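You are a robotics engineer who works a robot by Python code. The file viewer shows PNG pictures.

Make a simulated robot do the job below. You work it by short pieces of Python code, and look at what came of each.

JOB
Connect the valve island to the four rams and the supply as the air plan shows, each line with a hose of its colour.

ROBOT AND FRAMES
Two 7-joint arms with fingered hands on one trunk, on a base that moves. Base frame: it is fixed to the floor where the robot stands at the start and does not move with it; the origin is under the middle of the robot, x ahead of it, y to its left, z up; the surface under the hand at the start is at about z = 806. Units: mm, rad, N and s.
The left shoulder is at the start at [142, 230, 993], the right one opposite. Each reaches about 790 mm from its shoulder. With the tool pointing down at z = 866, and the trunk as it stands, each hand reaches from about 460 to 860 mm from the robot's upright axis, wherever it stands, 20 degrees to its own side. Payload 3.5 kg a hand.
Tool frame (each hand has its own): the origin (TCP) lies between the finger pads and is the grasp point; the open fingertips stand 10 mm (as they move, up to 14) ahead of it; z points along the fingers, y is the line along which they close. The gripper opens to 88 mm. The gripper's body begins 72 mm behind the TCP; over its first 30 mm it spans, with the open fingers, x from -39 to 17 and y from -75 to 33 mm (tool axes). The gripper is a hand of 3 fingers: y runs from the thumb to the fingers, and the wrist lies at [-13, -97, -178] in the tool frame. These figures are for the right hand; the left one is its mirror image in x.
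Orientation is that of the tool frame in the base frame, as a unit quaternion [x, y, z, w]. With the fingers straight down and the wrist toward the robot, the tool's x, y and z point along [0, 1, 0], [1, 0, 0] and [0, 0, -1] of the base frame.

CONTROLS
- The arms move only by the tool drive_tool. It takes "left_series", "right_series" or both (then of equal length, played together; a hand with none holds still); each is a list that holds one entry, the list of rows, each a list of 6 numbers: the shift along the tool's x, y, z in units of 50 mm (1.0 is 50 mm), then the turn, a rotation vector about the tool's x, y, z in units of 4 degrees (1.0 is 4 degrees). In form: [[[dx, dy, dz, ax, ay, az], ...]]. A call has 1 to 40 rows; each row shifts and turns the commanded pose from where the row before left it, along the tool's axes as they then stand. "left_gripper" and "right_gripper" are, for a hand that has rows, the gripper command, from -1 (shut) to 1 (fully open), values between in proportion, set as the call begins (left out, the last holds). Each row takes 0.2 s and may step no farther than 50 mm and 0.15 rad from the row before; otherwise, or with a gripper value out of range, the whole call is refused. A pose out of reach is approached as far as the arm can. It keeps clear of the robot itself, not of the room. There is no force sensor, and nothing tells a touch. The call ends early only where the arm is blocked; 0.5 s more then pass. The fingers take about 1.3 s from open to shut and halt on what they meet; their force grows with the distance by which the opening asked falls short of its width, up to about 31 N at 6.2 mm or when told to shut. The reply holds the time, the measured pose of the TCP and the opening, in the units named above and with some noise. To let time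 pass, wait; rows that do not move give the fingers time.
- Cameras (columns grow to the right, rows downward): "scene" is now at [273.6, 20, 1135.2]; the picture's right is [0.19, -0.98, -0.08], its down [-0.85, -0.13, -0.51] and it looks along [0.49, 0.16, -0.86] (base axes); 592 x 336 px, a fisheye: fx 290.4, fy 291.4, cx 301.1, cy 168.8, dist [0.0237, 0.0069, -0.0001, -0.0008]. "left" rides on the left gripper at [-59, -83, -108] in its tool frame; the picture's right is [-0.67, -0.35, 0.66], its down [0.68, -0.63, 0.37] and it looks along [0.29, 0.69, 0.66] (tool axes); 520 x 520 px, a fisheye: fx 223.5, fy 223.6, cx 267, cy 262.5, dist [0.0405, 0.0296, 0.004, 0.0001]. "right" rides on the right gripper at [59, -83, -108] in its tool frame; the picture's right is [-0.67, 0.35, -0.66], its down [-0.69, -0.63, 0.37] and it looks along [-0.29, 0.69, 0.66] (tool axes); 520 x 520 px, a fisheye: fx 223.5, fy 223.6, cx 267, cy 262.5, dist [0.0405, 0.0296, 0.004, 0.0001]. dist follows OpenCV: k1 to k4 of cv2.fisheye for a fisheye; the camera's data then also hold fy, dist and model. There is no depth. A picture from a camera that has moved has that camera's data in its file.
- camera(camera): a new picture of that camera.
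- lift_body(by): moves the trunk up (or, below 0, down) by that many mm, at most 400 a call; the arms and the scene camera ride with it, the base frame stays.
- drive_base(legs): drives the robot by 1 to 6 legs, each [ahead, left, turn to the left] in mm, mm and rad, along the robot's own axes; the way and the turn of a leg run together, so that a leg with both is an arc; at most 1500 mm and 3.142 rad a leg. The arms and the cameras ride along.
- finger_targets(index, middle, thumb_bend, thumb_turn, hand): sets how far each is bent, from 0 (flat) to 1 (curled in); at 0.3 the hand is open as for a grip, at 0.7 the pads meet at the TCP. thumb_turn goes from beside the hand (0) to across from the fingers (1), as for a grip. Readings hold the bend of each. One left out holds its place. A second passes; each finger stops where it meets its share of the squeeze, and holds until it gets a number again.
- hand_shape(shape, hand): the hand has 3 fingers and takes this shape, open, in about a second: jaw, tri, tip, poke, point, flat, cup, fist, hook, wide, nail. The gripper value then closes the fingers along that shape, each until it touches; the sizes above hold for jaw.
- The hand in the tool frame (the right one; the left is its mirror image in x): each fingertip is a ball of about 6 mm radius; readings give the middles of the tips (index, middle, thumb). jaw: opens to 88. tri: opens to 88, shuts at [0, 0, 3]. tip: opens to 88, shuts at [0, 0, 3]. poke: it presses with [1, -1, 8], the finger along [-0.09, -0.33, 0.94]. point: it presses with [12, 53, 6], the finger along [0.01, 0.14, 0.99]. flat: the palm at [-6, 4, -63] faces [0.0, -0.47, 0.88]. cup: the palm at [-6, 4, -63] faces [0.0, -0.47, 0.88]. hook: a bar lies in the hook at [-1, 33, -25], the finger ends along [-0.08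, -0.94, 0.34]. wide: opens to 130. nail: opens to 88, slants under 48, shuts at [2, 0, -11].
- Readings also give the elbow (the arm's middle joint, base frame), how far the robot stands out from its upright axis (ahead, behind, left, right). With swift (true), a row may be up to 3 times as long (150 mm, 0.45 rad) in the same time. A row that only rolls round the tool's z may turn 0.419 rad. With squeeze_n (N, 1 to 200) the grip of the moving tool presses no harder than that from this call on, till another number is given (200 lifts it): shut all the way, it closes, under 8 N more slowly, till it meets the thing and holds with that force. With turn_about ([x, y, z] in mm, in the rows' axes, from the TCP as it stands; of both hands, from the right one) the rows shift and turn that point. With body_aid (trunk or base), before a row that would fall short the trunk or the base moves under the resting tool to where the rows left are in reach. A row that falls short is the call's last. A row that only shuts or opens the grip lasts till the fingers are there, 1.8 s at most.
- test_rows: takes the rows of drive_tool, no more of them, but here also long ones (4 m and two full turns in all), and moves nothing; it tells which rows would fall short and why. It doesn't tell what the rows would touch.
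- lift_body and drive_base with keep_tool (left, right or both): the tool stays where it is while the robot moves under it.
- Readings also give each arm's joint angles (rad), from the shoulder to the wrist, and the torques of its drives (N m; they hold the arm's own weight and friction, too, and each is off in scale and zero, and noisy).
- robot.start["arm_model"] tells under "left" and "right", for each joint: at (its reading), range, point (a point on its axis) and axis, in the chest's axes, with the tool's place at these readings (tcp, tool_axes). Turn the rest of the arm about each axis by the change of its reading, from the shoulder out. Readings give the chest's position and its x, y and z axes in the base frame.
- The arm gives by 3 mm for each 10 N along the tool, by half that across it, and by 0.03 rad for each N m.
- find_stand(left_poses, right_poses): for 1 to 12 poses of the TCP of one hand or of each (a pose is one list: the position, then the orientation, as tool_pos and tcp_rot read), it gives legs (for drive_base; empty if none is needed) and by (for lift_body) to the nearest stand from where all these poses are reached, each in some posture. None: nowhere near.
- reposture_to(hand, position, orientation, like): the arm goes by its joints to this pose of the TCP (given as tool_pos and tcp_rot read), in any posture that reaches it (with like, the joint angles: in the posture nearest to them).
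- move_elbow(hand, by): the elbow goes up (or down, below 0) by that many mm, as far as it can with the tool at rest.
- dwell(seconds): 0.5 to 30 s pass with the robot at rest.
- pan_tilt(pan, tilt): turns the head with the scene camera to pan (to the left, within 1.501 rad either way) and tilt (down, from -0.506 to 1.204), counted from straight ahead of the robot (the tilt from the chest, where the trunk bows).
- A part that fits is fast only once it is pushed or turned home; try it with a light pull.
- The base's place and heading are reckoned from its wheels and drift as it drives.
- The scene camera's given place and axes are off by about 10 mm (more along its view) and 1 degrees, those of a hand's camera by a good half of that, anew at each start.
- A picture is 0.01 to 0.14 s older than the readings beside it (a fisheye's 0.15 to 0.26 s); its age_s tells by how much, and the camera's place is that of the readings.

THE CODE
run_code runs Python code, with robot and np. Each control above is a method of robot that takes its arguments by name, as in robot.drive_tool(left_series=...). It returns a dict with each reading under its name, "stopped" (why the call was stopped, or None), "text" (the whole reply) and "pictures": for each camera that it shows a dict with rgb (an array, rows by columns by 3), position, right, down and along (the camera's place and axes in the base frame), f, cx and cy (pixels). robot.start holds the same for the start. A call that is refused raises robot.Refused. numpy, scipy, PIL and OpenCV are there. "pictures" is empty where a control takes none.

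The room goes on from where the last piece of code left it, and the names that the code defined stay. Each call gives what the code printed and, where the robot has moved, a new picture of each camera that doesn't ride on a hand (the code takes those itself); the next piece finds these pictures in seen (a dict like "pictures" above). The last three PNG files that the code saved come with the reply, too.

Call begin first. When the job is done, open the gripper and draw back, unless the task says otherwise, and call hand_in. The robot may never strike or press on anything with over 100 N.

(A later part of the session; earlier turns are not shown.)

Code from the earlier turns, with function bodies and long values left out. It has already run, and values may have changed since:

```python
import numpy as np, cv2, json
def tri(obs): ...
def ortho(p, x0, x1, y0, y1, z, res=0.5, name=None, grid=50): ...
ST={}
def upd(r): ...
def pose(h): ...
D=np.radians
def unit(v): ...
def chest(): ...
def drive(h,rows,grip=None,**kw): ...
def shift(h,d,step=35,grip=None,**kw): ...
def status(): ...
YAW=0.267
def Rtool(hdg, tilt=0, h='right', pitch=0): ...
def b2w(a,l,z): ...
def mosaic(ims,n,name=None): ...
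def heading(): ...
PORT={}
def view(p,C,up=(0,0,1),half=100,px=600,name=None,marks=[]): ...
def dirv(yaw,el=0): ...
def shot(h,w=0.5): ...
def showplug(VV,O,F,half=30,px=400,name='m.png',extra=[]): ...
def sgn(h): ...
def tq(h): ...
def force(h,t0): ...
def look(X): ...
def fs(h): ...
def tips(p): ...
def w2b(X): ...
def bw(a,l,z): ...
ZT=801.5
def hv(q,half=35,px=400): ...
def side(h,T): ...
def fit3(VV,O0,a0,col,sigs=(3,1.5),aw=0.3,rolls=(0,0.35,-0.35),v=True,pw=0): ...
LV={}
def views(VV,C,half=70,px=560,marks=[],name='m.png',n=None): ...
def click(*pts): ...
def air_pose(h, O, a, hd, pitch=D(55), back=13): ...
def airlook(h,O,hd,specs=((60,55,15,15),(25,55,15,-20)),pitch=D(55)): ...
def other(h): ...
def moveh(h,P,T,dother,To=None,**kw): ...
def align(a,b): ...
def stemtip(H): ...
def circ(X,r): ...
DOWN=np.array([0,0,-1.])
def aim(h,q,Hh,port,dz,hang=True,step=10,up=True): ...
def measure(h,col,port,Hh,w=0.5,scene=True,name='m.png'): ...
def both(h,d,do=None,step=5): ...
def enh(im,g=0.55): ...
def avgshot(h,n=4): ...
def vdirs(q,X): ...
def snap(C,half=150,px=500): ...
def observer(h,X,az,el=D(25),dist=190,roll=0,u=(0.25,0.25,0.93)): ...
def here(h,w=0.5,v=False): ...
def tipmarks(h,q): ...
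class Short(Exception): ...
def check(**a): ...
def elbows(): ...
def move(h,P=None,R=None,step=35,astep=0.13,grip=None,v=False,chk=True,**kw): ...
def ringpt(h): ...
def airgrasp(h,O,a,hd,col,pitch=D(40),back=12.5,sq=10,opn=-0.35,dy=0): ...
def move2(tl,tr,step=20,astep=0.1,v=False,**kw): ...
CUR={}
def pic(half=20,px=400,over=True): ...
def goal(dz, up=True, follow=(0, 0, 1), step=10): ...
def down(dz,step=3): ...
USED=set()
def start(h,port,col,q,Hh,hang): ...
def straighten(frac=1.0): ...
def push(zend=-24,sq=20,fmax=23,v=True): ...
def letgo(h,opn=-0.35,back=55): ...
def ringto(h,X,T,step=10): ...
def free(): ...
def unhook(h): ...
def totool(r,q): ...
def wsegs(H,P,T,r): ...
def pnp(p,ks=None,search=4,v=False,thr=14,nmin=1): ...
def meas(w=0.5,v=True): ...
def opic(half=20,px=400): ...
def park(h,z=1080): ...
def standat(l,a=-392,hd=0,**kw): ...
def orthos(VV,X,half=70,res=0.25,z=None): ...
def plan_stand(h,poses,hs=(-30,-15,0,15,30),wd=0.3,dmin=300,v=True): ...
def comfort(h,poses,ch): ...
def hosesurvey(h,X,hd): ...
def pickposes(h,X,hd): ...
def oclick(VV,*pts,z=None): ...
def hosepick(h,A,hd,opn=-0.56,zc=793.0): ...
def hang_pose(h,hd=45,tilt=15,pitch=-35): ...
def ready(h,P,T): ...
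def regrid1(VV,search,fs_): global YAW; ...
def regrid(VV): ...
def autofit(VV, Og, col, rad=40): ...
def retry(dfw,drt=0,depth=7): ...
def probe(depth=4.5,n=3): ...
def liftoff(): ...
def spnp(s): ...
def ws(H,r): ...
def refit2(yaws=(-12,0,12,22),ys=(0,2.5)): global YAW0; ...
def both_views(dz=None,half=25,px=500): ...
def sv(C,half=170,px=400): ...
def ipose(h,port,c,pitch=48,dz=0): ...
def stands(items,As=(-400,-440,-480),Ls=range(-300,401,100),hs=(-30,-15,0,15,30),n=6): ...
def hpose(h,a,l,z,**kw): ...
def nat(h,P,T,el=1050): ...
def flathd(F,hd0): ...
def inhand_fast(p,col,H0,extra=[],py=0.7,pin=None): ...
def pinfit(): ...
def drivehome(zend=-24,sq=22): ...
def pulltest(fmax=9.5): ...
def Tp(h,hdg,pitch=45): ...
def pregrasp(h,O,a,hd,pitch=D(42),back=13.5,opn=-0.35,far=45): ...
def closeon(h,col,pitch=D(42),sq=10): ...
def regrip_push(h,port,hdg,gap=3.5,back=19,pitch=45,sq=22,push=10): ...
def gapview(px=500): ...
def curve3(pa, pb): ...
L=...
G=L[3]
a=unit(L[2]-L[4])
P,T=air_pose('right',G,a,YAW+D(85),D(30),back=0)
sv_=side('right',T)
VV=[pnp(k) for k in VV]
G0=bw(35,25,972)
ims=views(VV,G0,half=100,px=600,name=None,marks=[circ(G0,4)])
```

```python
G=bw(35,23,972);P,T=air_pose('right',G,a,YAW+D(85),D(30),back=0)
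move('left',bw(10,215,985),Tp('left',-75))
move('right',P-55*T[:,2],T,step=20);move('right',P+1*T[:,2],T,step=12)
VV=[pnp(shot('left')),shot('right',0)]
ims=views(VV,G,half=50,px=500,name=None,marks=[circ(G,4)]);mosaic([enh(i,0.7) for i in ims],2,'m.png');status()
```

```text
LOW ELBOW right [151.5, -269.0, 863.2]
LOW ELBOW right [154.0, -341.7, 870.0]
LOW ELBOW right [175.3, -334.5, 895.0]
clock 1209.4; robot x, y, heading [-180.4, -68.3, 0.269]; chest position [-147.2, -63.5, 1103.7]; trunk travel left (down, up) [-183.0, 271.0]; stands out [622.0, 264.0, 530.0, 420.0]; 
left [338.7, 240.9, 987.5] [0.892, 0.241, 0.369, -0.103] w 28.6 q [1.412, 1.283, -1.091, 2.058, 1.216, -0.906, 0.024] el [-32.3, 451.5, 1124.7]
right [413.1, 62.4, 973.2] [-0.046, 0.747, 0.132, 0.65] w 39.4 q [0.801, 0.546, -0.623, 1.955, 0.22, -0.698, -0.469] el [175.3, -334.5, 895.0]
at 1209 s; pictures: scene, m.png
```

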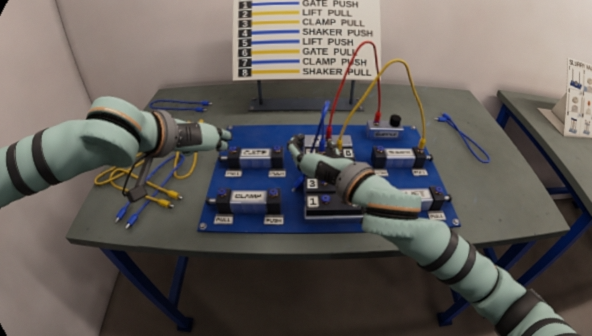

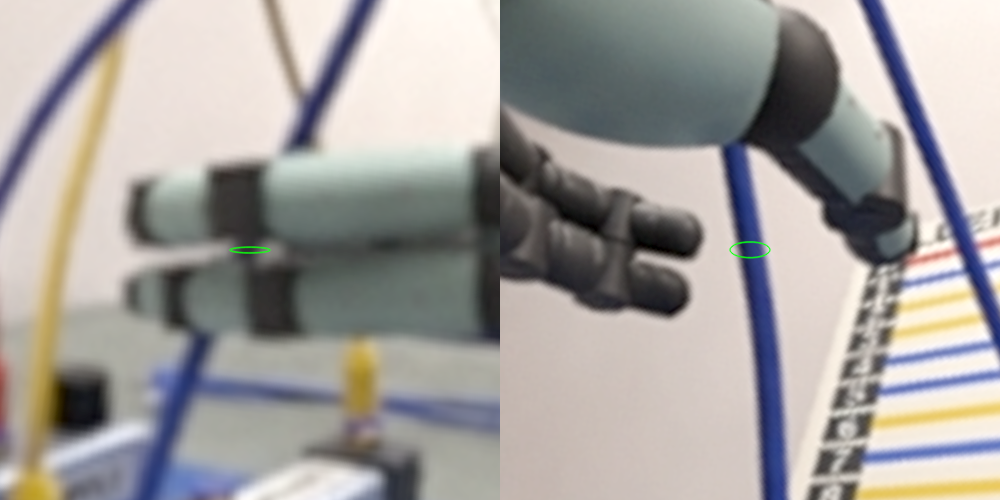

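```python
shift('right',2*T[:,2]);drive('right',[[0]*6],-1,squeeze_n=15);fs('right')
ims=[hv(shot('right'),45)]
P1,T1=air_pose('right',bw(30,50,1040),unit(a+DOWN),YAW+D(88),D(30),back=0);move('right',P1,T1,step=10,astep=0.05)
P2,T2=air_pose('right',bw(35,85,1095),DOWN,YAW+D(92),D(30),back=0);move('right',P2,T2,step=10,astep=0.05)
fs('right');ims+=[hv(shot('right',1),45)]
q=pnp(shot('left',0));ims+=[enh(view(q,bw(35,85,1000),half=150,px=400),0.7),sv(bw(35,85,1000),200,400)]
mosaic(ims,4,'m.png');status()
```

```text
right w 0.0 [0.7, 0.71, 0.69, 1.0] [[9.0, 1.8, 2.3], [-7.0, 2.1, 4.4], [0.7, -9.7, 2.8]]
right w 0.0 [0.7, 0.71, 0.7, 1.0] [[8.6, 0.8, 3.0], [-6.1, 0.2, 4.4], [0.6, -9.4, 3.2]]
clock 1217.9; robot x, y, heading [-180.4, -68.3, 0.269]; chest position [-148.4, -63.3, 1103.6]; trunk travel left (down, up) [-183.0, 271.0]; stands out [624.0, 263.0, 531.0, 361.0]; 
left [338.6, 241.1, 987.4] [0.892, 0.24, 0.37, -0.102] w 28.6 q [1.414, 1.285, -1.089, 2.061, 1.218, -0.908, 0.026] el [-32.3, 451.5, 1124.7]
right [394.0, 123.8, 1094.3] [-0.129, 0.858, 0.074, 0.492] w 0.0 q [1.408, 0.536, -0.618, 1.78, 1.162, -1.377, -0.298] el [263.8, -254.1, 1046.5]
at 1218 s; pictures: scene, m.png
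```

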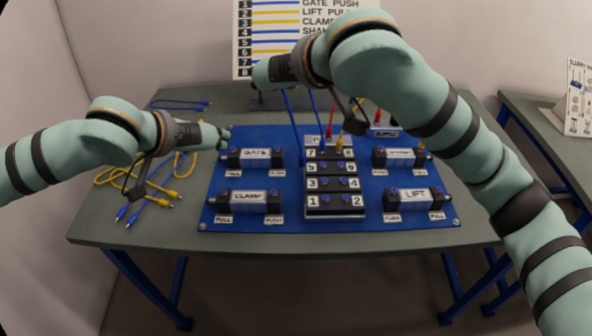

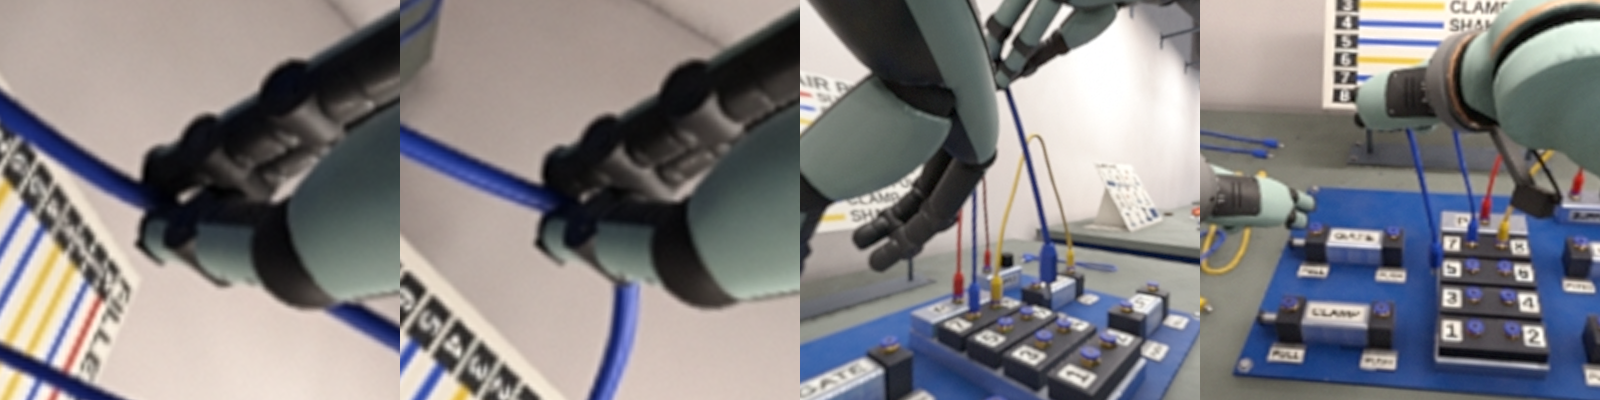

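```python
P,T=pose('right');move('right',P+35*dirv(YAW+np.pi/2)+10*dirv(YAW),T,step=8)
upd(robot.dwell(seconds=6))
Og=bw(20,85,932)
VV=airlook('left',Og,YAW+D(-95),specs=((70,45,10,15),(40,45,10,-15)),pitch=D(45))
regrid(VV);VV=[pnp(k) for k in VV]
ims=views(VV,Og,half=60,px=600,name=None);mosaic([enh(i,0.7) for i in ims],2,'m.png');status()
```

```text
regrid [ 0.9 -1.8 -0.4] 6 res 0.45
regrid [-0.3  0.4  0.1] 5 res 0.19
clock 1230.9; robot x, y, heading [-180.4, -68.3, 0.269]; chest position [-149.7, -64.2, 1106.7]; trunk travel left (down, up) [-183.0, 271.0]; stands out [633.0, 263.0, 462.0, 330.0]; 
left [337.5, 76.4, 959.2] [0.923, -0.043, 0.383, 0.016] w 28.6 q [1.527, 0.995, -1.257, 1.927, 1.585, -0.627, -0.716] el [45.0, 405.1, 1113.5]
right [394.2, 158.7, 1096.2] [-0.129, 0.858, 0.074, 0.492] w 0.0 q [1.454, 0.445, -0.658, 1.669, 1.1, -1.34, -0.305] el [261.6, -223.5, 1052.2]
at 1231 s; pictures: scene, m.png
```

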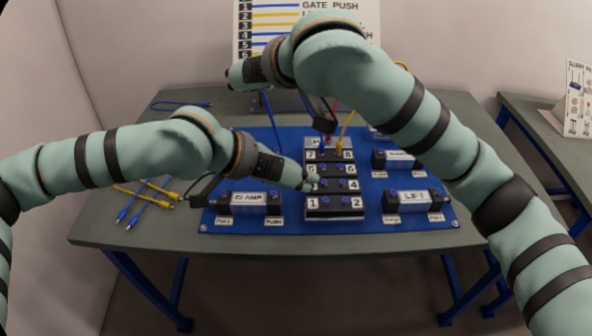

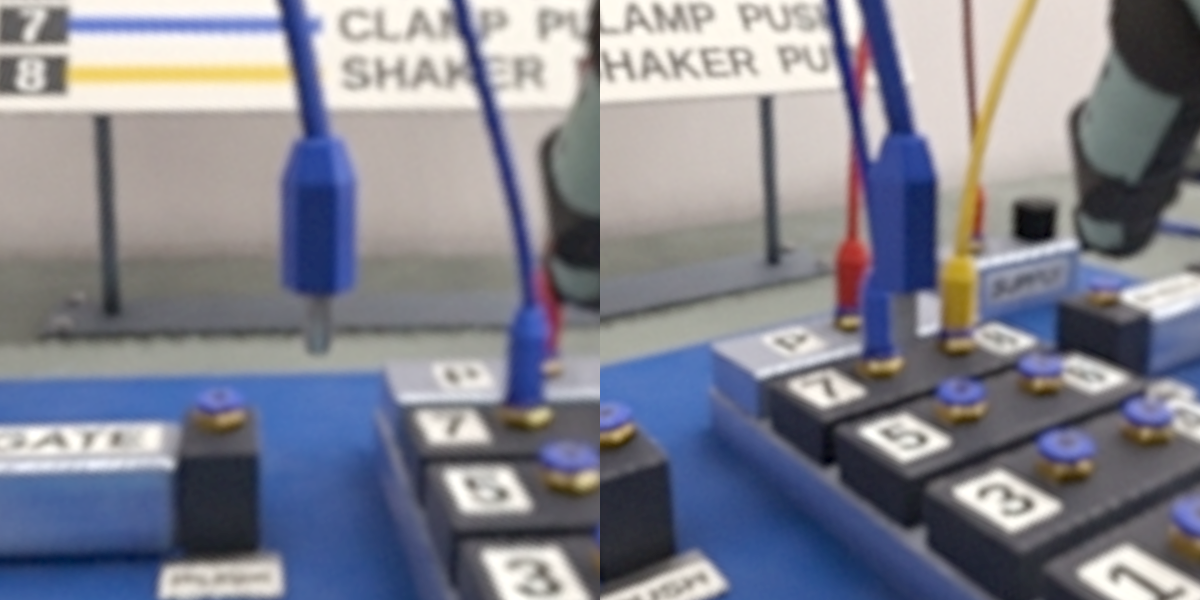

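```python
O=click((319,291),(903,288));O,F=fit3(VV,O,DOWN,'bb',sigs=(1.5,),aw=1.0);print(w2b(O))
hd=flathd(F,YAW+D(-90))
ims=[enh(i,0.7) for i in showplug(VV,O,F,name=None)]+[pregrasp('left',O,F[0],hd,back=14.5)]
for az in (40,55,70):
    P,T=observer('right',PORT['CS']+[0,0,8],YAW+D(az),D(30),225);c,Q=comfort('right',[(P,T)],chest());print(az,w2b(P),P[2],c,np.round(Q[0],1) if Q else None)
mosaic(ims,3,'m.png');status()
```

```text
click [388.2 116.3 932.5] [0. 0.]
fit3 [388.3 116.4 933.7] a [-0.0, -0.01, -1.0] score 34.2
[24.4 82.3  0. ]
flat heading -69
grasp err [-0.4  0.  -0. ] n 6
40 [24.6 -5.7  0. ] 984.8175992259262 0.17086985244213043 [ 1.3  1.  -1.2  2.1  0.1 -1.   1.7]
55 [53.4 -0.8  0. ] 984.8175992259262 0.07862194276722671 [ 1.4  1.  -1.2  1.8 -0.  -0.4  1.5]
70 [79.9 11.4  0. ] 984.8175992259262 1.4979764150222106 [ 1.3  0.9 -1.1  1.5  2.8 -0.2 -1.5]
clock 1235.6; robot x, y, heading [-180.4, -68.3, 0.269]; chest position [-146.7, -64.4, 1104.6]; trunk travel left (down, up) [-183.0, 271.0]; stands out [633.0, 263.0, 413.0, 330.0]; 
left [385.9, 116.3, 951.1] [0.869, 0.281, 0.387, -0.124] w 28.6 q [1.491, 0.808, -1.199, 1.915, 0.908, -1.264, 0.49] el [77.9, 368.1, 1084.6]
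right [395.9, 159.1, 1095.9] [-0.129, 0.858, 0.074, 0.492] w 0.0 q [1.461, 0.447, -0.654, 1.672, 1.105, -1.347, -0.3] el [260.1, -221.8, 1050.2]
at 1236 s; pictures: scene, m.png
```

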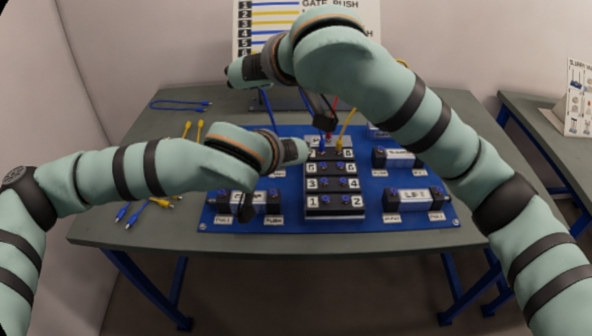

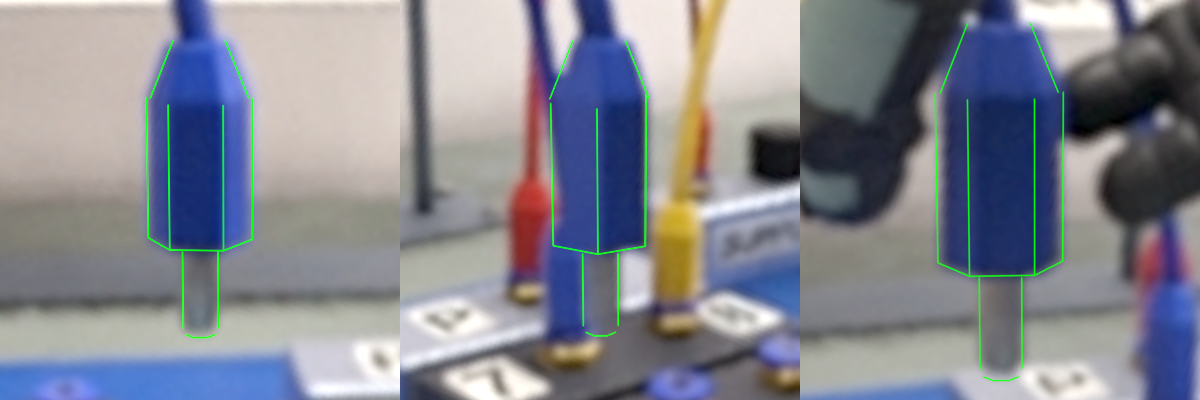

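```python
q,Hh=closeon('left','bb');YAW0=D(-2)
start('left','CS','bb',q,Hh,None)
drive('right',[[0]*6],0.7);P,T=pose('right');move('right',P-70*T[:,2],T,step=20)
P,T=observer('right',PORT['CS']+[0,0,8],YAW+D(52),D(30),245)
move('right',bw(-25,-40,1120),Rtool(YAW+D(55),D(30),'right',D(-20)),step=45)
move('right',P+[0,0,40]-30*dirv(YAW+D(52)),T,grip=-1,step=45);move('right',P,T)
meas(0);goal(20,step=20)
CUR['obs']=True;meas();refit2(yaws=(-10,2),ys=(0,))
mosaic(both_views(20,28,500),2,'m.png');status()
```

```text
left w 6.5 [0.66, 0.69, 0.66, 1.0] [[-7.6, 8.5, 4.1], [7.0, 7.0, 4.1], [-0.2, -13.2, 2.5]]
inhand along 11.1 up 1.4 y 0.1 pitch 44.4 yaw 0.3 roll -39 score 26.0 tip [-22.4  -0.   19. ] w 7.4
LOW ELBOW right [183.6, -347.9, 902.3]
LOW ELBOW right [173.2, -333.1, 891.9]
t1248 n5 along 11.0 up 2.0 pitch 46 yaw -2 sc 25 | lean fw 2 rt -3 | tip fw 4.7 rt 23.1 z 61.2
LOW ELBOW right [175.2, -333.2, 888.3]
t1251 n3 along 10.7 up 2.2 pitch 46 yaw -9 sc 42 | lean fw -5 rt -5 | tip fw -2.9 rt -2.6 z 20.7
along 10.4 up 2.6 y -0.4 pitch 47 yaw -8 sc 43.0
along 10.4 up 2.7 y -0.5 pitch 47 yaw -7 sc 42.3
clock 1250.6; robot x, y, heading [-180.4, -68.3, 0.269]; chest position [-148.4, -63.5, 1104.4]; trunk travel left (down, up) [-183.0, 271.0]; stands out [630.0, 263.0, 438.0, 415.0]; 
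left [379.0, 141.0, 909.9] [0.88, 0.289, 0.362, -0.104] w 6.0 q [1.386, 0.866, -1.199, 1.909, 0.846, -1.122, 0.447] el [56.6, 389.4, 1059.3]
right [426.6, 23.6, 995.5] [0.23, 0.886, 0.353, 0.196] w 0.3 q [0.773, 0.496, -0.251, 1.925, 0.948, -0.908, 0.113] el [175.2, -333.2, 888.3]
at 1251 s; pictures: scene, m.png
```

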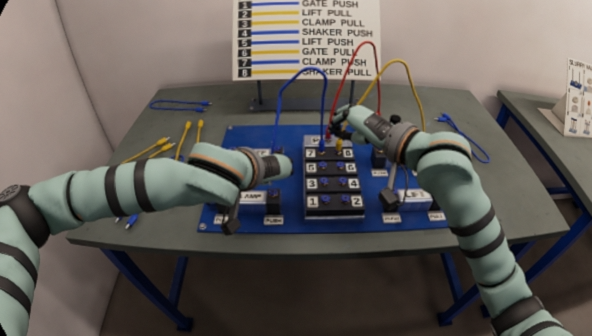

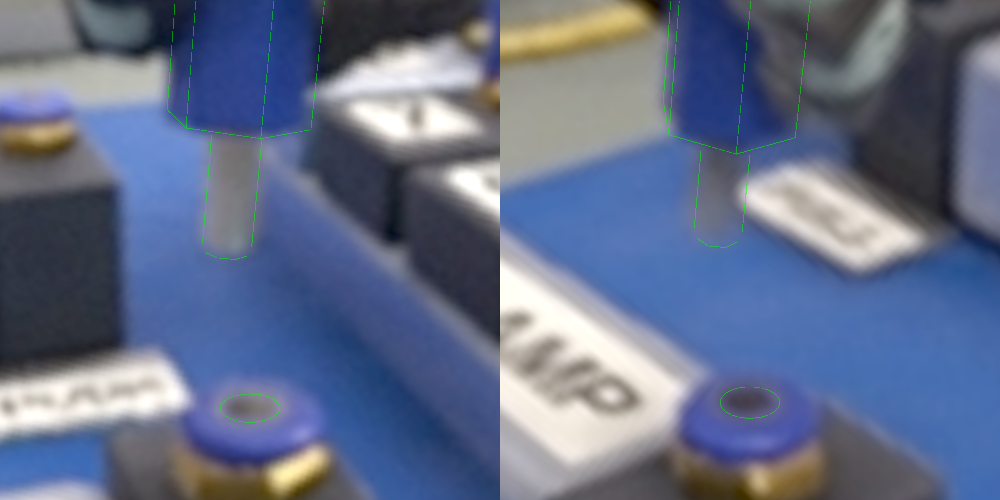

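```python
goal(12);meas();CUR['far']=False
goal(4);meas();ims=both_views(10,22,400)
_=probe(n=1);pinfit();ims+=both_views(10,22,400)
mosaic(ims,4,'m.png')
```

```text
LOW ELBOW right [175.2, -333.2, 888.3]
t1252 n2 along 10.5 up 3.3 pitch 48 yaw -6 sc 45 | lean fw 2 rt 0 | tip fw 1.2 rt -0.1 z 12.5
LOW ELBOW right [175.2, -333.2, 888.3]
t1254 n1 along 11.2 up 3.7 pitch 48 yaw -8 sc 36 | lean fw -2 rt -2 | tip fw -0.5 rt -1.1 z 3.8
t1256 n1 along 10.7 up 3.4 pitch 49 yaw -10 sc 33 | lean fw -1 rt -4 | tip fw 0.8 rt -1.0 z -4.1
probe: hand z -3.9 F [ 1.5 -1.6 -3.6]
pin: along 10.9 up 3.5 y -0.2 pitch 48 yaw -10 sc 33 | lean fw -2 rt -3 | face z 10.8
at 1256 s; pictures: scene, m.png
```

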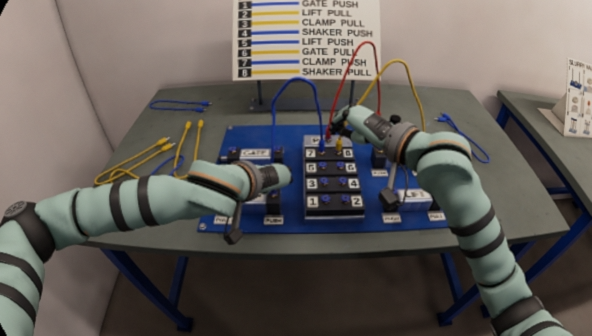

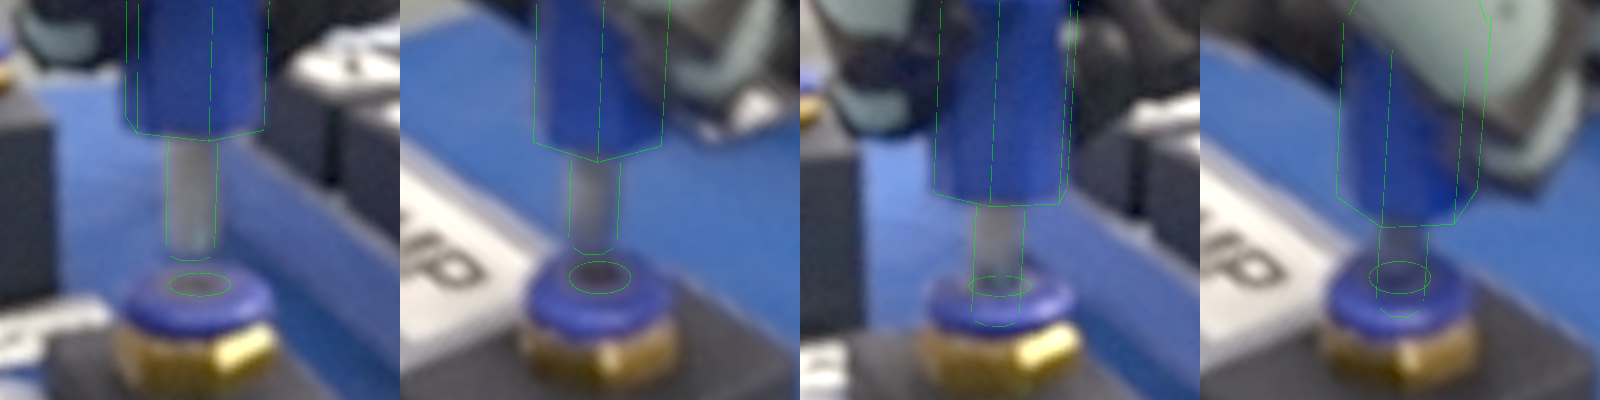

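```python
_=drivehome(zend=-25,sq=22);ims=gapview(400)
mosaic(ims,2,'m.png')
```

```text
pin: along 9.8 up 3.3 y 0.3 pitch 48 yaw -11 sc 31 | lean fw -3 rt -4 | face z 6.6
F [ 0.5 -1.4 -8.3]
LOW ELBOW right [175.2, -333.2, 888.3]
pin: along 10.4 up 2.6 y 0.9 pitch 49 yaw -13 sc 33 | lean fw -1 rt -2 | face z 6.3
home: z -19.7 F [  2.   -4.1 -22.3]
pin: along 11.7 up 1.8 y -0.6 pitch 48 yaw -10 sc 37 | lean fw 1 rt 1 | face z -3.5
left w 5.0 [0.67, 0.72, 0.66, 1.0] [[-10.6, 8.9, 2.9], [9.1, 1.0, 1.0], [5.2, -6.3, -0.5]]
at 1263 s; pictures: scene, m.png
```

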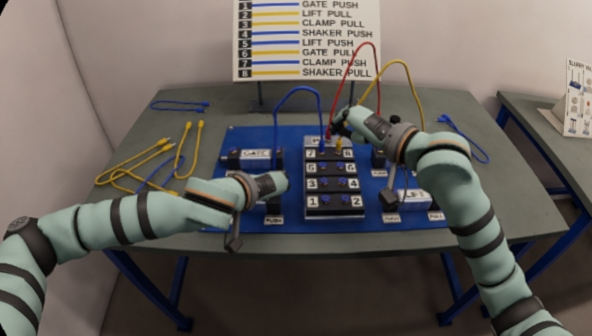

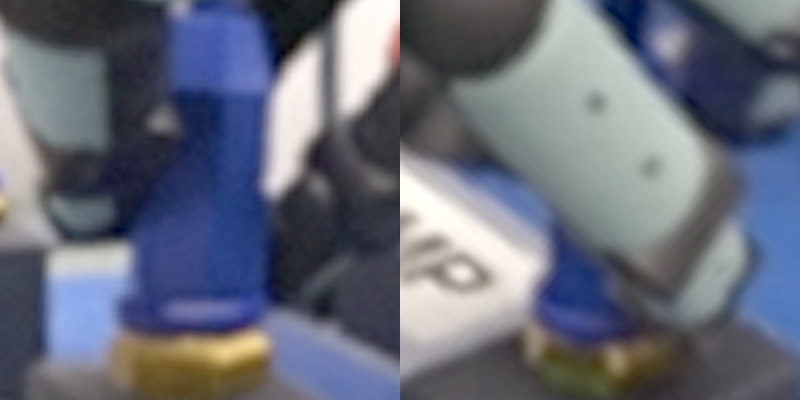

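```python
_=pulltest(10);ims=gapview(400)
drive('left',[[0]*6],-0.3,squeeze_n=10);P,T=pose('left');sv_=side('left',T)
move('left',P+22*sv_+[0,0,6],T,step=10);move('left',P+60*sv_+40*dirv(YAW+np.pi/2)+[0,0,50],T,step=15)
USED.add('CS');r=pnp(shot('right'))
ims+=[enh(view(r,PORT[k]+[0,0,10],half=22,px=400),0.6) for k in('CS','7')]
mosaic(ims,4,'m.png')
```

```text
pull z -19.2 Fz -9.6; pull z -18.9 Fz -4.7; pull z -18.2 Fz -0.5; pull z -15.8 Fz -0.4; pull z -13.7 Fz 2.0; pull z -10.4 Fz -1.6;pin: along 15.1 up 10.7 y -3.8 pitch 63 yaw -13 sc 40 | lean fw 9 rt -11 | face z -2.6
LOW ELBOW right [172.4, -332.1, 887.1]
LOW ELBOW right [172.4, -332.1, 887.1]
at 1272 s; pictures: scene, m.png
```

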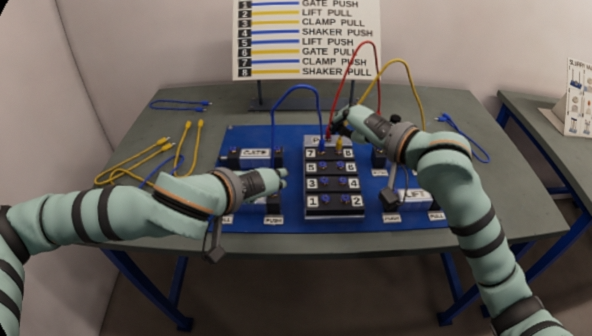

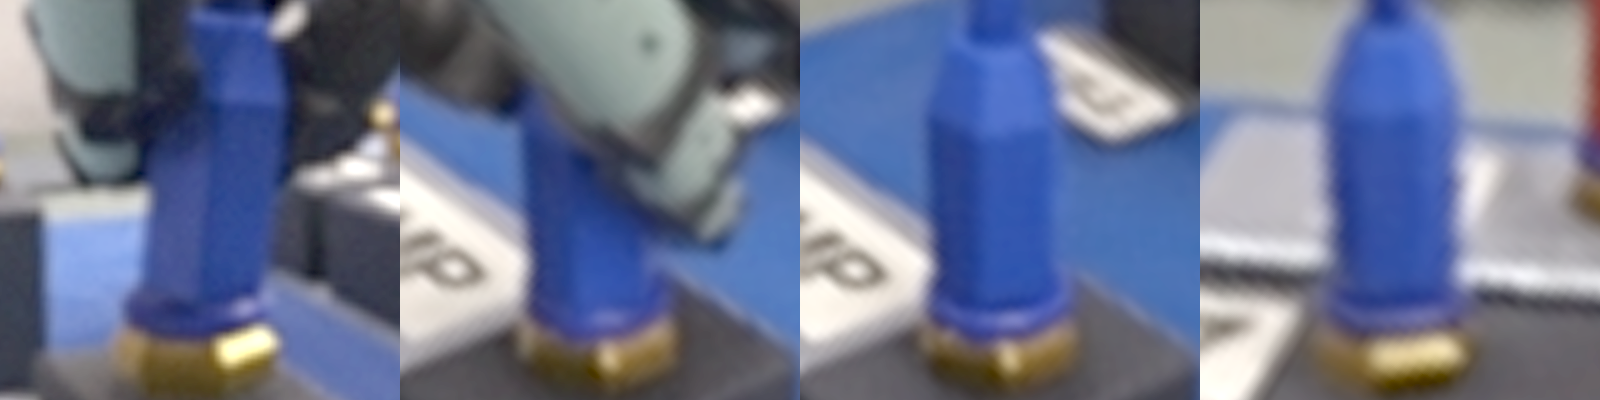

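```python
P,T=pose('right');move('right',P-70*dirv(YAW+D(30))+[0,0,40],T)
move('right',bw(-90,-150,1080),Rtool(YAW+D(30),0,'right',D(-15)))
move('left',bw(-30,260,1000),Tp('left',-60,60))
standat(250,a=-480,hd=0)
look(bw(150,470,800))
VV=[]
for (a_,l_,hdg) in((150,420,0),(280,430,0)):
    ready('left',bw(a_,l_,990),Rtool(YAW+D(hdg),0,'left',D(-10)));VV.append(shot('left'))
ims=[enh(ortho(k,200,800,330,800,ZT+3,0.7),0.8) for k in VV];mosaic(ims,2,'m.png');status()
```

```text
LOW ELBOW right [166.0, -376.1, 895.3]
base [-145.4, 143.3, 0.267] want [-142.44, 146.6, 0.26]
clock 1286.1; robot x, y, heading [-145.4, 143.1, 0.267]; chest position [-111.5, 148.9, 1104.0]; trunk travel left (down, up) [-183.0, 271.0]; stands out [810.0, 260.0, 398.0, 560.0]; 
left [544.1, 519.5, 989.3] [0.606, 0.791, 0.068, 0.055] w 30.3 q [1.62, 0.749, -1.073, 0.997, 1.321, -1.199, 1.012] el [135.1, 556.6, 1116.1]
right [375.4, 73.7, 1078.7] [0.38, 0.916, 0.121, 0.048] w 0.3 q [0.97, 1.18, -0.106, 2.239, 1.815, -1.735, 1.075] el [231.2, -258.0, 1055.3]
at 1286 s; pictures: scene, m.png
```

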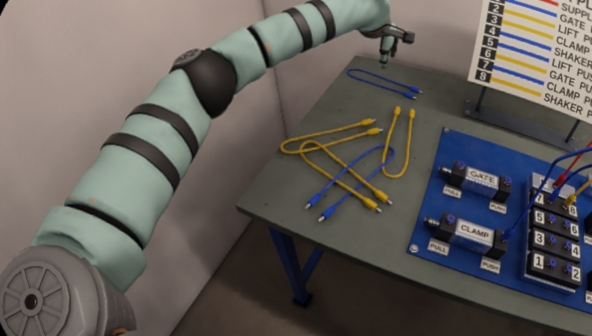

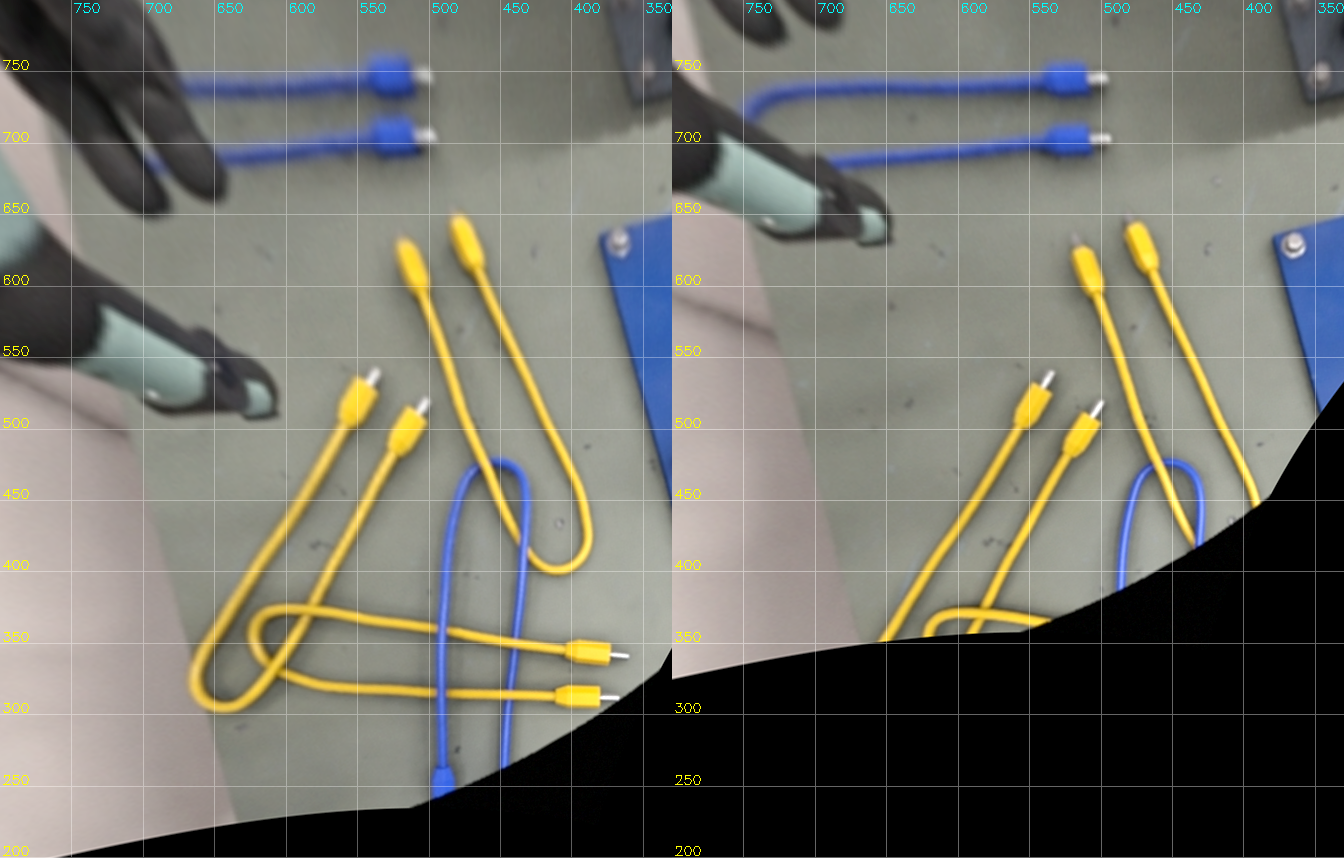

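```python
A=np.array([401,410,ZT+3]);hd=D(21);print(w2b(A))
C=stands([('right',pickposes('right',A,hd)+[(np.array([500,450,1100.]),Rtool(hd+0.2,D(8),'right',D(-15)))])],As=(-420,-500,-580),Ls=(200,300,400,500),hs=(-15,0,15,30),n=8)
move('left',b2w(560,230,1080),Rtool(heading()-0.3,0,'left',D(-25)));status()
```

```text
[113.4 362.4   0. ]
(0.0, -420, 400, 0, [0])
(np.float64(0.0029425515078441633), -420, 300, 0, [0.0])
(np.float64(0.040210666579572445), -420, 500, 0, [0.04])
(0.045, -420, 200, 15, [0])
(0.045, -500, 400, 15, [0])
(np.float64(0.04591957562142893), -420, 300, 15, [0.0])
(np.float64(0.049850387575654076), -500, 500, 15, [0.0])
(np.float64(0.05180526440408166), -500, 300, 15, [0.01])
clock 1290.6; robot x, y, heading [-145.5, 143.1, 0.267]; chest position [-112.4, 150.7, 1103.6]; trunk travel left (down, up) [-183.0, 271.0]; stands out [598.0, 260.0, 573.0, 559.0]; 
left [334.1, 512.5, 1081.2] [0.703, 0.679, 0.149, 0.153] w 30.2 q [1.375, 1.574, -0.866, 2.143, 1.342, -1.007, 1.171] el [-70.0, 686.7, 1165.4]
right [375.6, 74.8, 1079.4] [0.38, 0.916, 0.121, 0.049] w 0.3 q [0.97, 1.178, -0.108, 2.236, 1.812, -1.735, 1.073] el [231.2, -258.0, 1055.3]
at 1291 s; pictures: scene
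```

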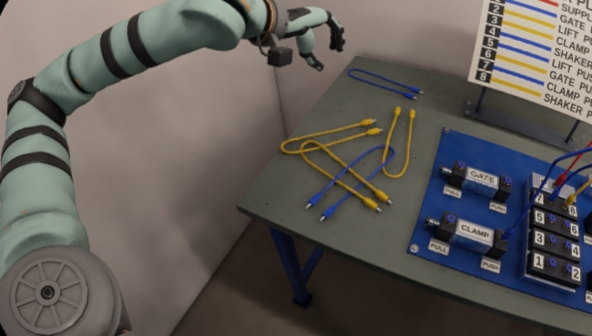

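```python
P,T=pose('right');move('right',P+[0,0,70]+40*dirv(YAW+np.pi),T)
standat(320,a=-425,hd=0)
move('right',bw(-10,260,1120),Rtool(hd+0.1,0,'right',D(-12)))
move('left',b2w(560,330,1080),Rtool(heading()-0.1,0,'left',D(-25)))
VV=hosesurvey('right',A,hd)
orthos(VV,A+[20,10,0]);status()
```

```text
base [-105.0, 229.4, 0.265] want [-107.62, 228.54, 0.26]
clock 1304.3; robot x, y, heading [-105.1, 229.2, 0.265]; chest position [-76.0, 236.5, 1103.5]; trunk travel left (down, up) [-183.0, 272.0]; stands out [609.0, 262.0, 594.0, 391.0]; 
left [350.5, 691.5, 1079.3] [0.631, 0.745, 0.163, 0.141] w 30.2 q [1.241, 1.772, -0.829, 2.089, 1.323, -0.901, 1.168] el [-86.8, 768.2, 1185.9]
right [439.1, 422.3, 858.0] [0.526, 0.806, 0.217, -0.164] w 0.3 q [1.187, 0.602, -1.052, 1.712, 0.764, -1.061, 1.777] el [314.8, 0.6, 980.8]
at 1304 s; pictures: scene, m.png
```

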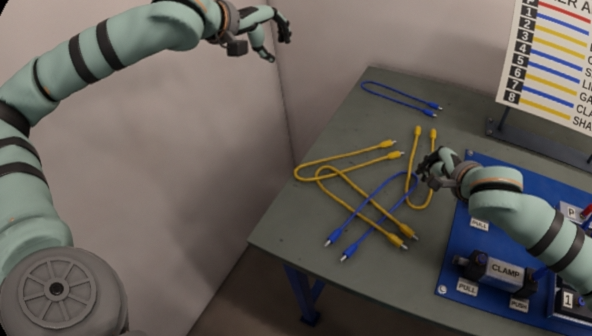

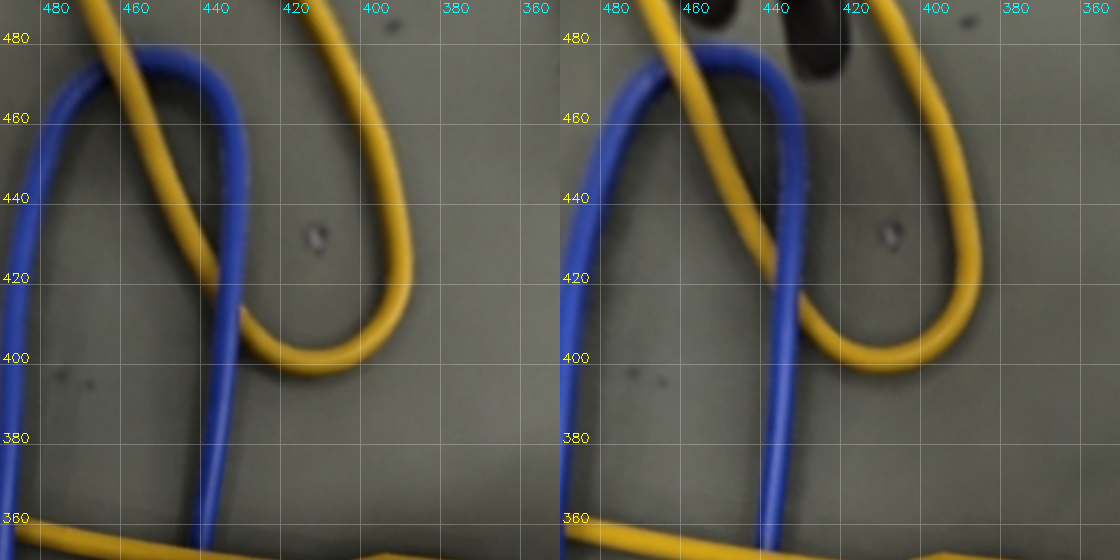

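```python
A=oclick(VV,(401.8,405),(402.2,403));A[2]=ZT+3
def hosepick(h,A,hd,opn=-0.56,zc=793.0):
    if ST[h+'_shape']!='nail':upd(robot.hand_shape(shape='nail',hand=h))
    Ta=Rtool(hd,0);Pa=np.array([A[0],A[1],zc])-Ta@[2*sgn(h),0,0]
    move(h,Pa+[0,0,55],Ta,grip=opn);move(h,Pa+[0,0,22],Ta,step=15);move(h,Pa+[0,0,10],Ta,step=6);t0=tq(h)
    move(h,Pa+[0,0,4],Ta,step=3);shift(h,(Pa-pose(h)[0])*[0.6,0.6,1],step=2)
    print('down',pose(h)[0]-Pa*[1,1,0],'F',force(h,t0))
    a0=shot(h,0);drive(h,[[0]*6],-1,squeeze_n=8);a1=shot(h,1.0);fs(h)
    shift(h,[0,0,32],step=6);fs(h);a2=shot(h)
    return [hv(q,45) for q in(a0,a1,a2)]
P,T=pose('right');move('right',P+[0,0,25],T)
ims=hosepick('right',A,D(18));mosaic(ims,3,'m.png');status()
```

```text
oclick [404.1 403.6 799.8] [0.2 0.3]
down [ -0.3  -1.2 794.8] F [-0.5  0.9 -4. ]
right w 1.2 [0.75, 0.95, 0.5, 1.0] [[3.2, 4.7, -9.8], [-7.3, -3.6, -42.2], [1.9, -9.8, -11.0]]
right w 0.1 [0.75, 1.0, 0.5, 1.0] [[3.2, 4.7, -9.8], [-7.3, -2.3, -48.9], [1.9, -9.8, -11.0]]
clock 1316.5; robot x, y, heading [-105.1, 229.2, 0.265]; chest position [-75.0, 237.0, 1102.3]; trunk travel left (down, up) [-183.0, 272.0]; stands out [600.0, 262.0, 594.0, 322.0]; 
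left [350.4, 691.6, 1079.3] [0.631, 0.745, 0.164, 0.141] w 30.2 q [1.243, 1.773, -0.827, 2.089, 1.326, -0.904, 1.166] el [-85.8, 769.0, 1181.3]
right [403.0, 401.3, 825.2] [0.586, 0.81, 0.002, -0.001] w 0.1 q [1.393, 0.445, -1.227, 1.648, 1.157, -1.765, 1.977] el [327.2, 68.4, 1014.2]
at 1317 s; pictures: scene, m.png
```

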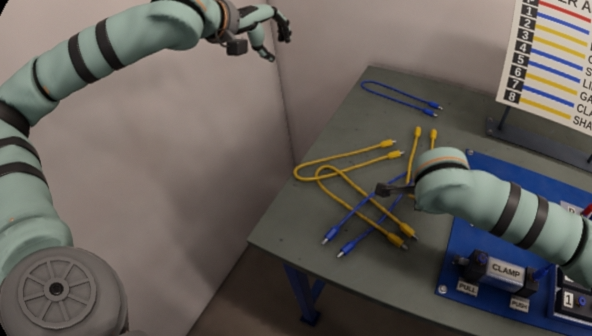

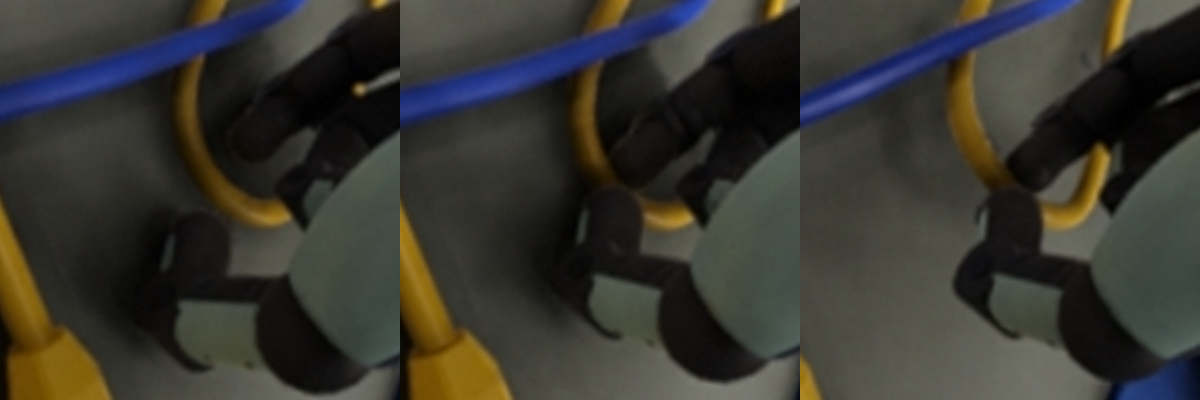

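```python
r=shot('right',1.0);fs('right');P,T=pose('right')
mk=[circ(P+T@np.array(t),1.0) for t in tips(r)]
ims=[enh(view(r,P+T@[2,-3,-11],half=25,px=600,marks=mk+[circ(P+T@[2,-3,-17],0.5),circ(P+T@[2,-3,-8],0.5)]),0.55)]
mosaic(ims,1,'m.png')
```

```text
right w 0.1 [0.75, 1.0, 0.5, 1.0] [[3.2, 4.7, -9.8], [-7.3, -2.3, -48.9], [1.9, -9.8, -11.0]]
at 1318 s; pictures: scene, m.png
```

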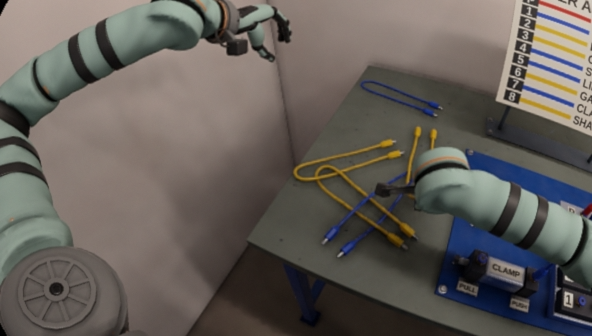

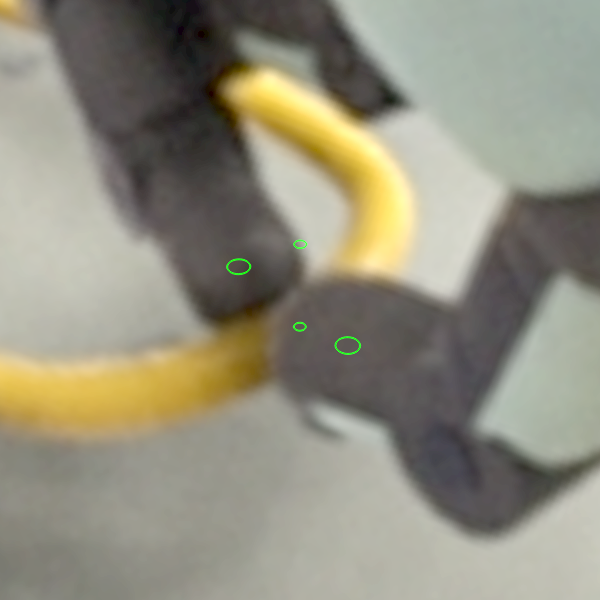

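```python
ims=[]
P,T=pose('right')
for d in([-5,-3,45],[0,0,110]):
    move('right',P+d,T,step=8);r=shot('right');fs('right');ims+=[enh(hv(r,45),0.7),enh(view(r,[470,440,830],half=130,px=400),0.7)]
mosaic(ims,4,'m.png')
```

```text
right w 0.1 [0.75, 1.0, 0.5, 1.0] [[3.2, 4.7, -9.8], [-7.3, -2.3, -48.9], [1.9, -9.8, -11.0]]
right w 0.1 [0.75, 1.0, 0.5, 1.0] [[3.2, 4.7, -9.8], [-7.3, -2.3, -48.9], [1.9, -9.8, -11.0]]
at 1322 s; pictures: scene, m.png
```

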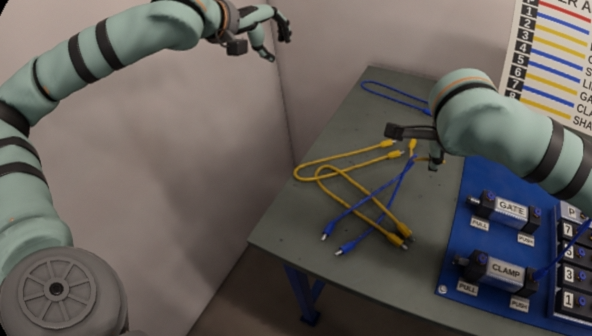

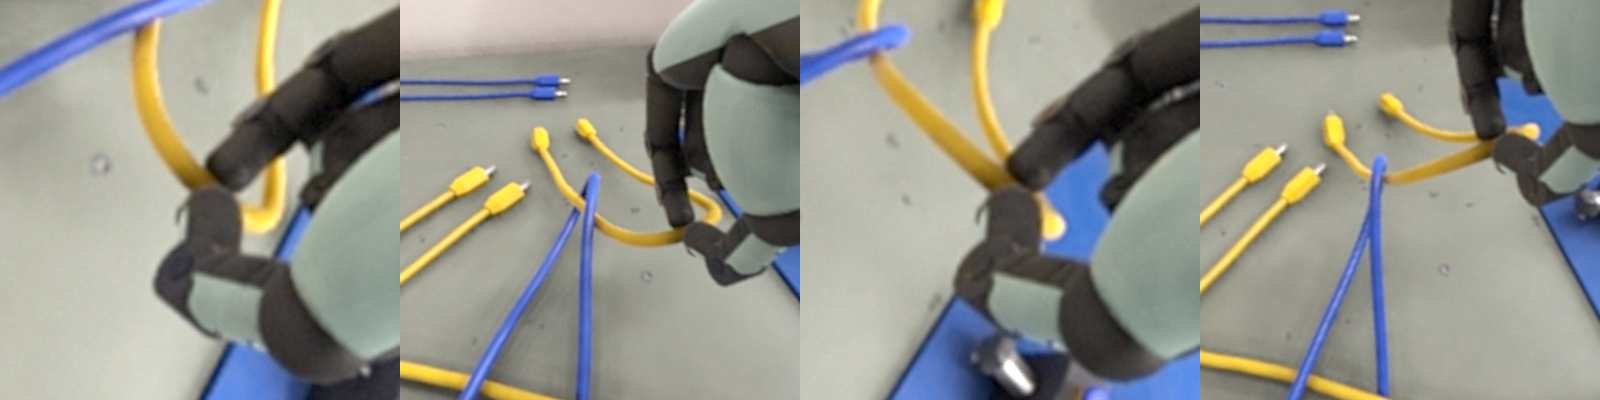

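```python
ims=[]
P,T=pose('right')
for X in([360,420,905],[300,430,895]):
    move('right',X,T,step=8);r=shot('right');fs('right');ims+=[enh(hv(r,45),0.7),enh(view(r,[440,440,830],half=130,px=400),0.7)]
mosaic(ims,4,'m.png');status()
```

```text
right w 0.1 [0.75, 1.0, 0.5, 1.0] [[3.2, 4.7, -9.8], [-7.3, -2.3, -48.9], [1.9, -9.8, -11.0]]
right w 0.1 [0.75, 1.0, 0.5, 1.0] [[3.2, 4.7, -9.8], [-7.3, -2.3, -48.9], [1.9, -9.8, -11.0]]
clock 1327.2; robot x, y, heading [-105.1, 229.2, 0.265]; chest position [-74.8, 238.0, 1102.5]; trunk travel left (down, up) [-183.0, 272.0]; stands out [600.0, 262.0, 595.0, 302.0]; 
left [350.4, 691.6, 1079.2] [0.631, 0.745, 0.163, 0.141] w 30.2 q [1.243, 1.772, -0.827, 2.089, 1.326, -0.906, 1.168] el [-87.3, 771.1, 1185.1]
right [300.8, 427.6, 894.7] [0.586, 0.81, 0.002, 0.0] w 0.1 q [1.621, 0.347, -1.283, 1.861, 1.52, -2.114, 2.447] el [325.0, 120.3, 1070.8]
at 1327 s; pictures: scene, m.png
```

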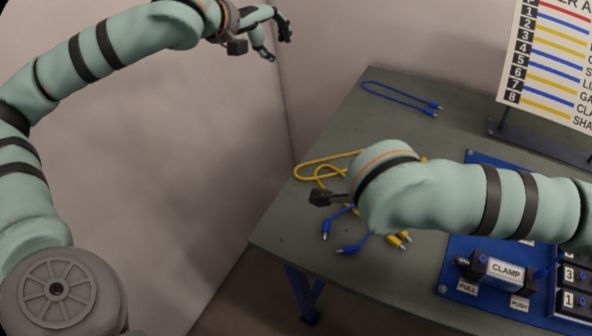

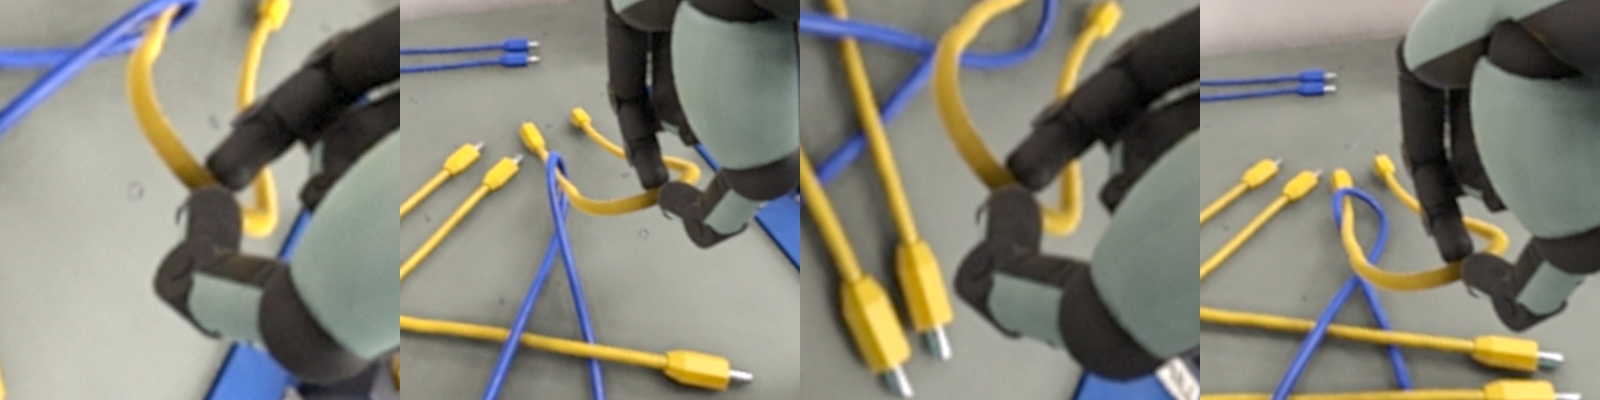

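```python
ims=[]
for X,TT in(([300,430,970],Rtool(D(28),D(4),'right',D(-8))),([320,430,1030],Rtool(D(38),D(8),'right',D(-18))),([350,430,1090],Rtool(D(48),D(12),'right',D(-28)))):
    move('right',X,TT,step=8,astep=0.05);r=shot('right');fs('right');ims+=[enh(hv(r,45),0.7),sv([380,440,900],170)]
mosaic(ims,6,'m.png');status()
```

```text
right w 0.1 [0.75, 1.0, 0.5, 1.0] [[3.2, 4.7, -9.8], [-7.3, -2.3, -48.9], [1.9, -9.8, -11.0]]
right w 0.1 [0.75, 1.0, 0.5, 1.0] [[3.2, 4.7, -9.8], [-7.3, -2.3, -48.9], [1.9, -9.8, -11.0]]
right w 0.1 [0.75, 1.0, 0.5, 1.0] [[3.2, 4.7, -9.8], [-7.3, -2.3, -48.9], [1.9, -9.8, -11.0]]
clock 1337.1; robot x, y, heading [-105.1, 229.2, 0.265]; chest position [-75.5, 235.9, 1103.8]; trunk travel left (down, up) [-183.0, 272.0]; stands out [600.0, 262.0, 594.0, 384.0]; 
left [350.5, 691.6, 1079.2] [0.631, 0.745, 0.163, 0.141] w 30.2 q [1.241, 1.772, -0.829, 2.089, 1.325, -0.902, 1.166] el [-88.0, 771.0, 1183.3]
right [350.0, 431.4, 1087.9] [0.323, 0.91, 0.262, -0.009] w 0.1 q [1.513, 0.67, -0.815, 2.072, 1.161, -1.445, 1.525] el [340.4, 17.3, 1085.2]
at 1337 s; pictures: scene
```

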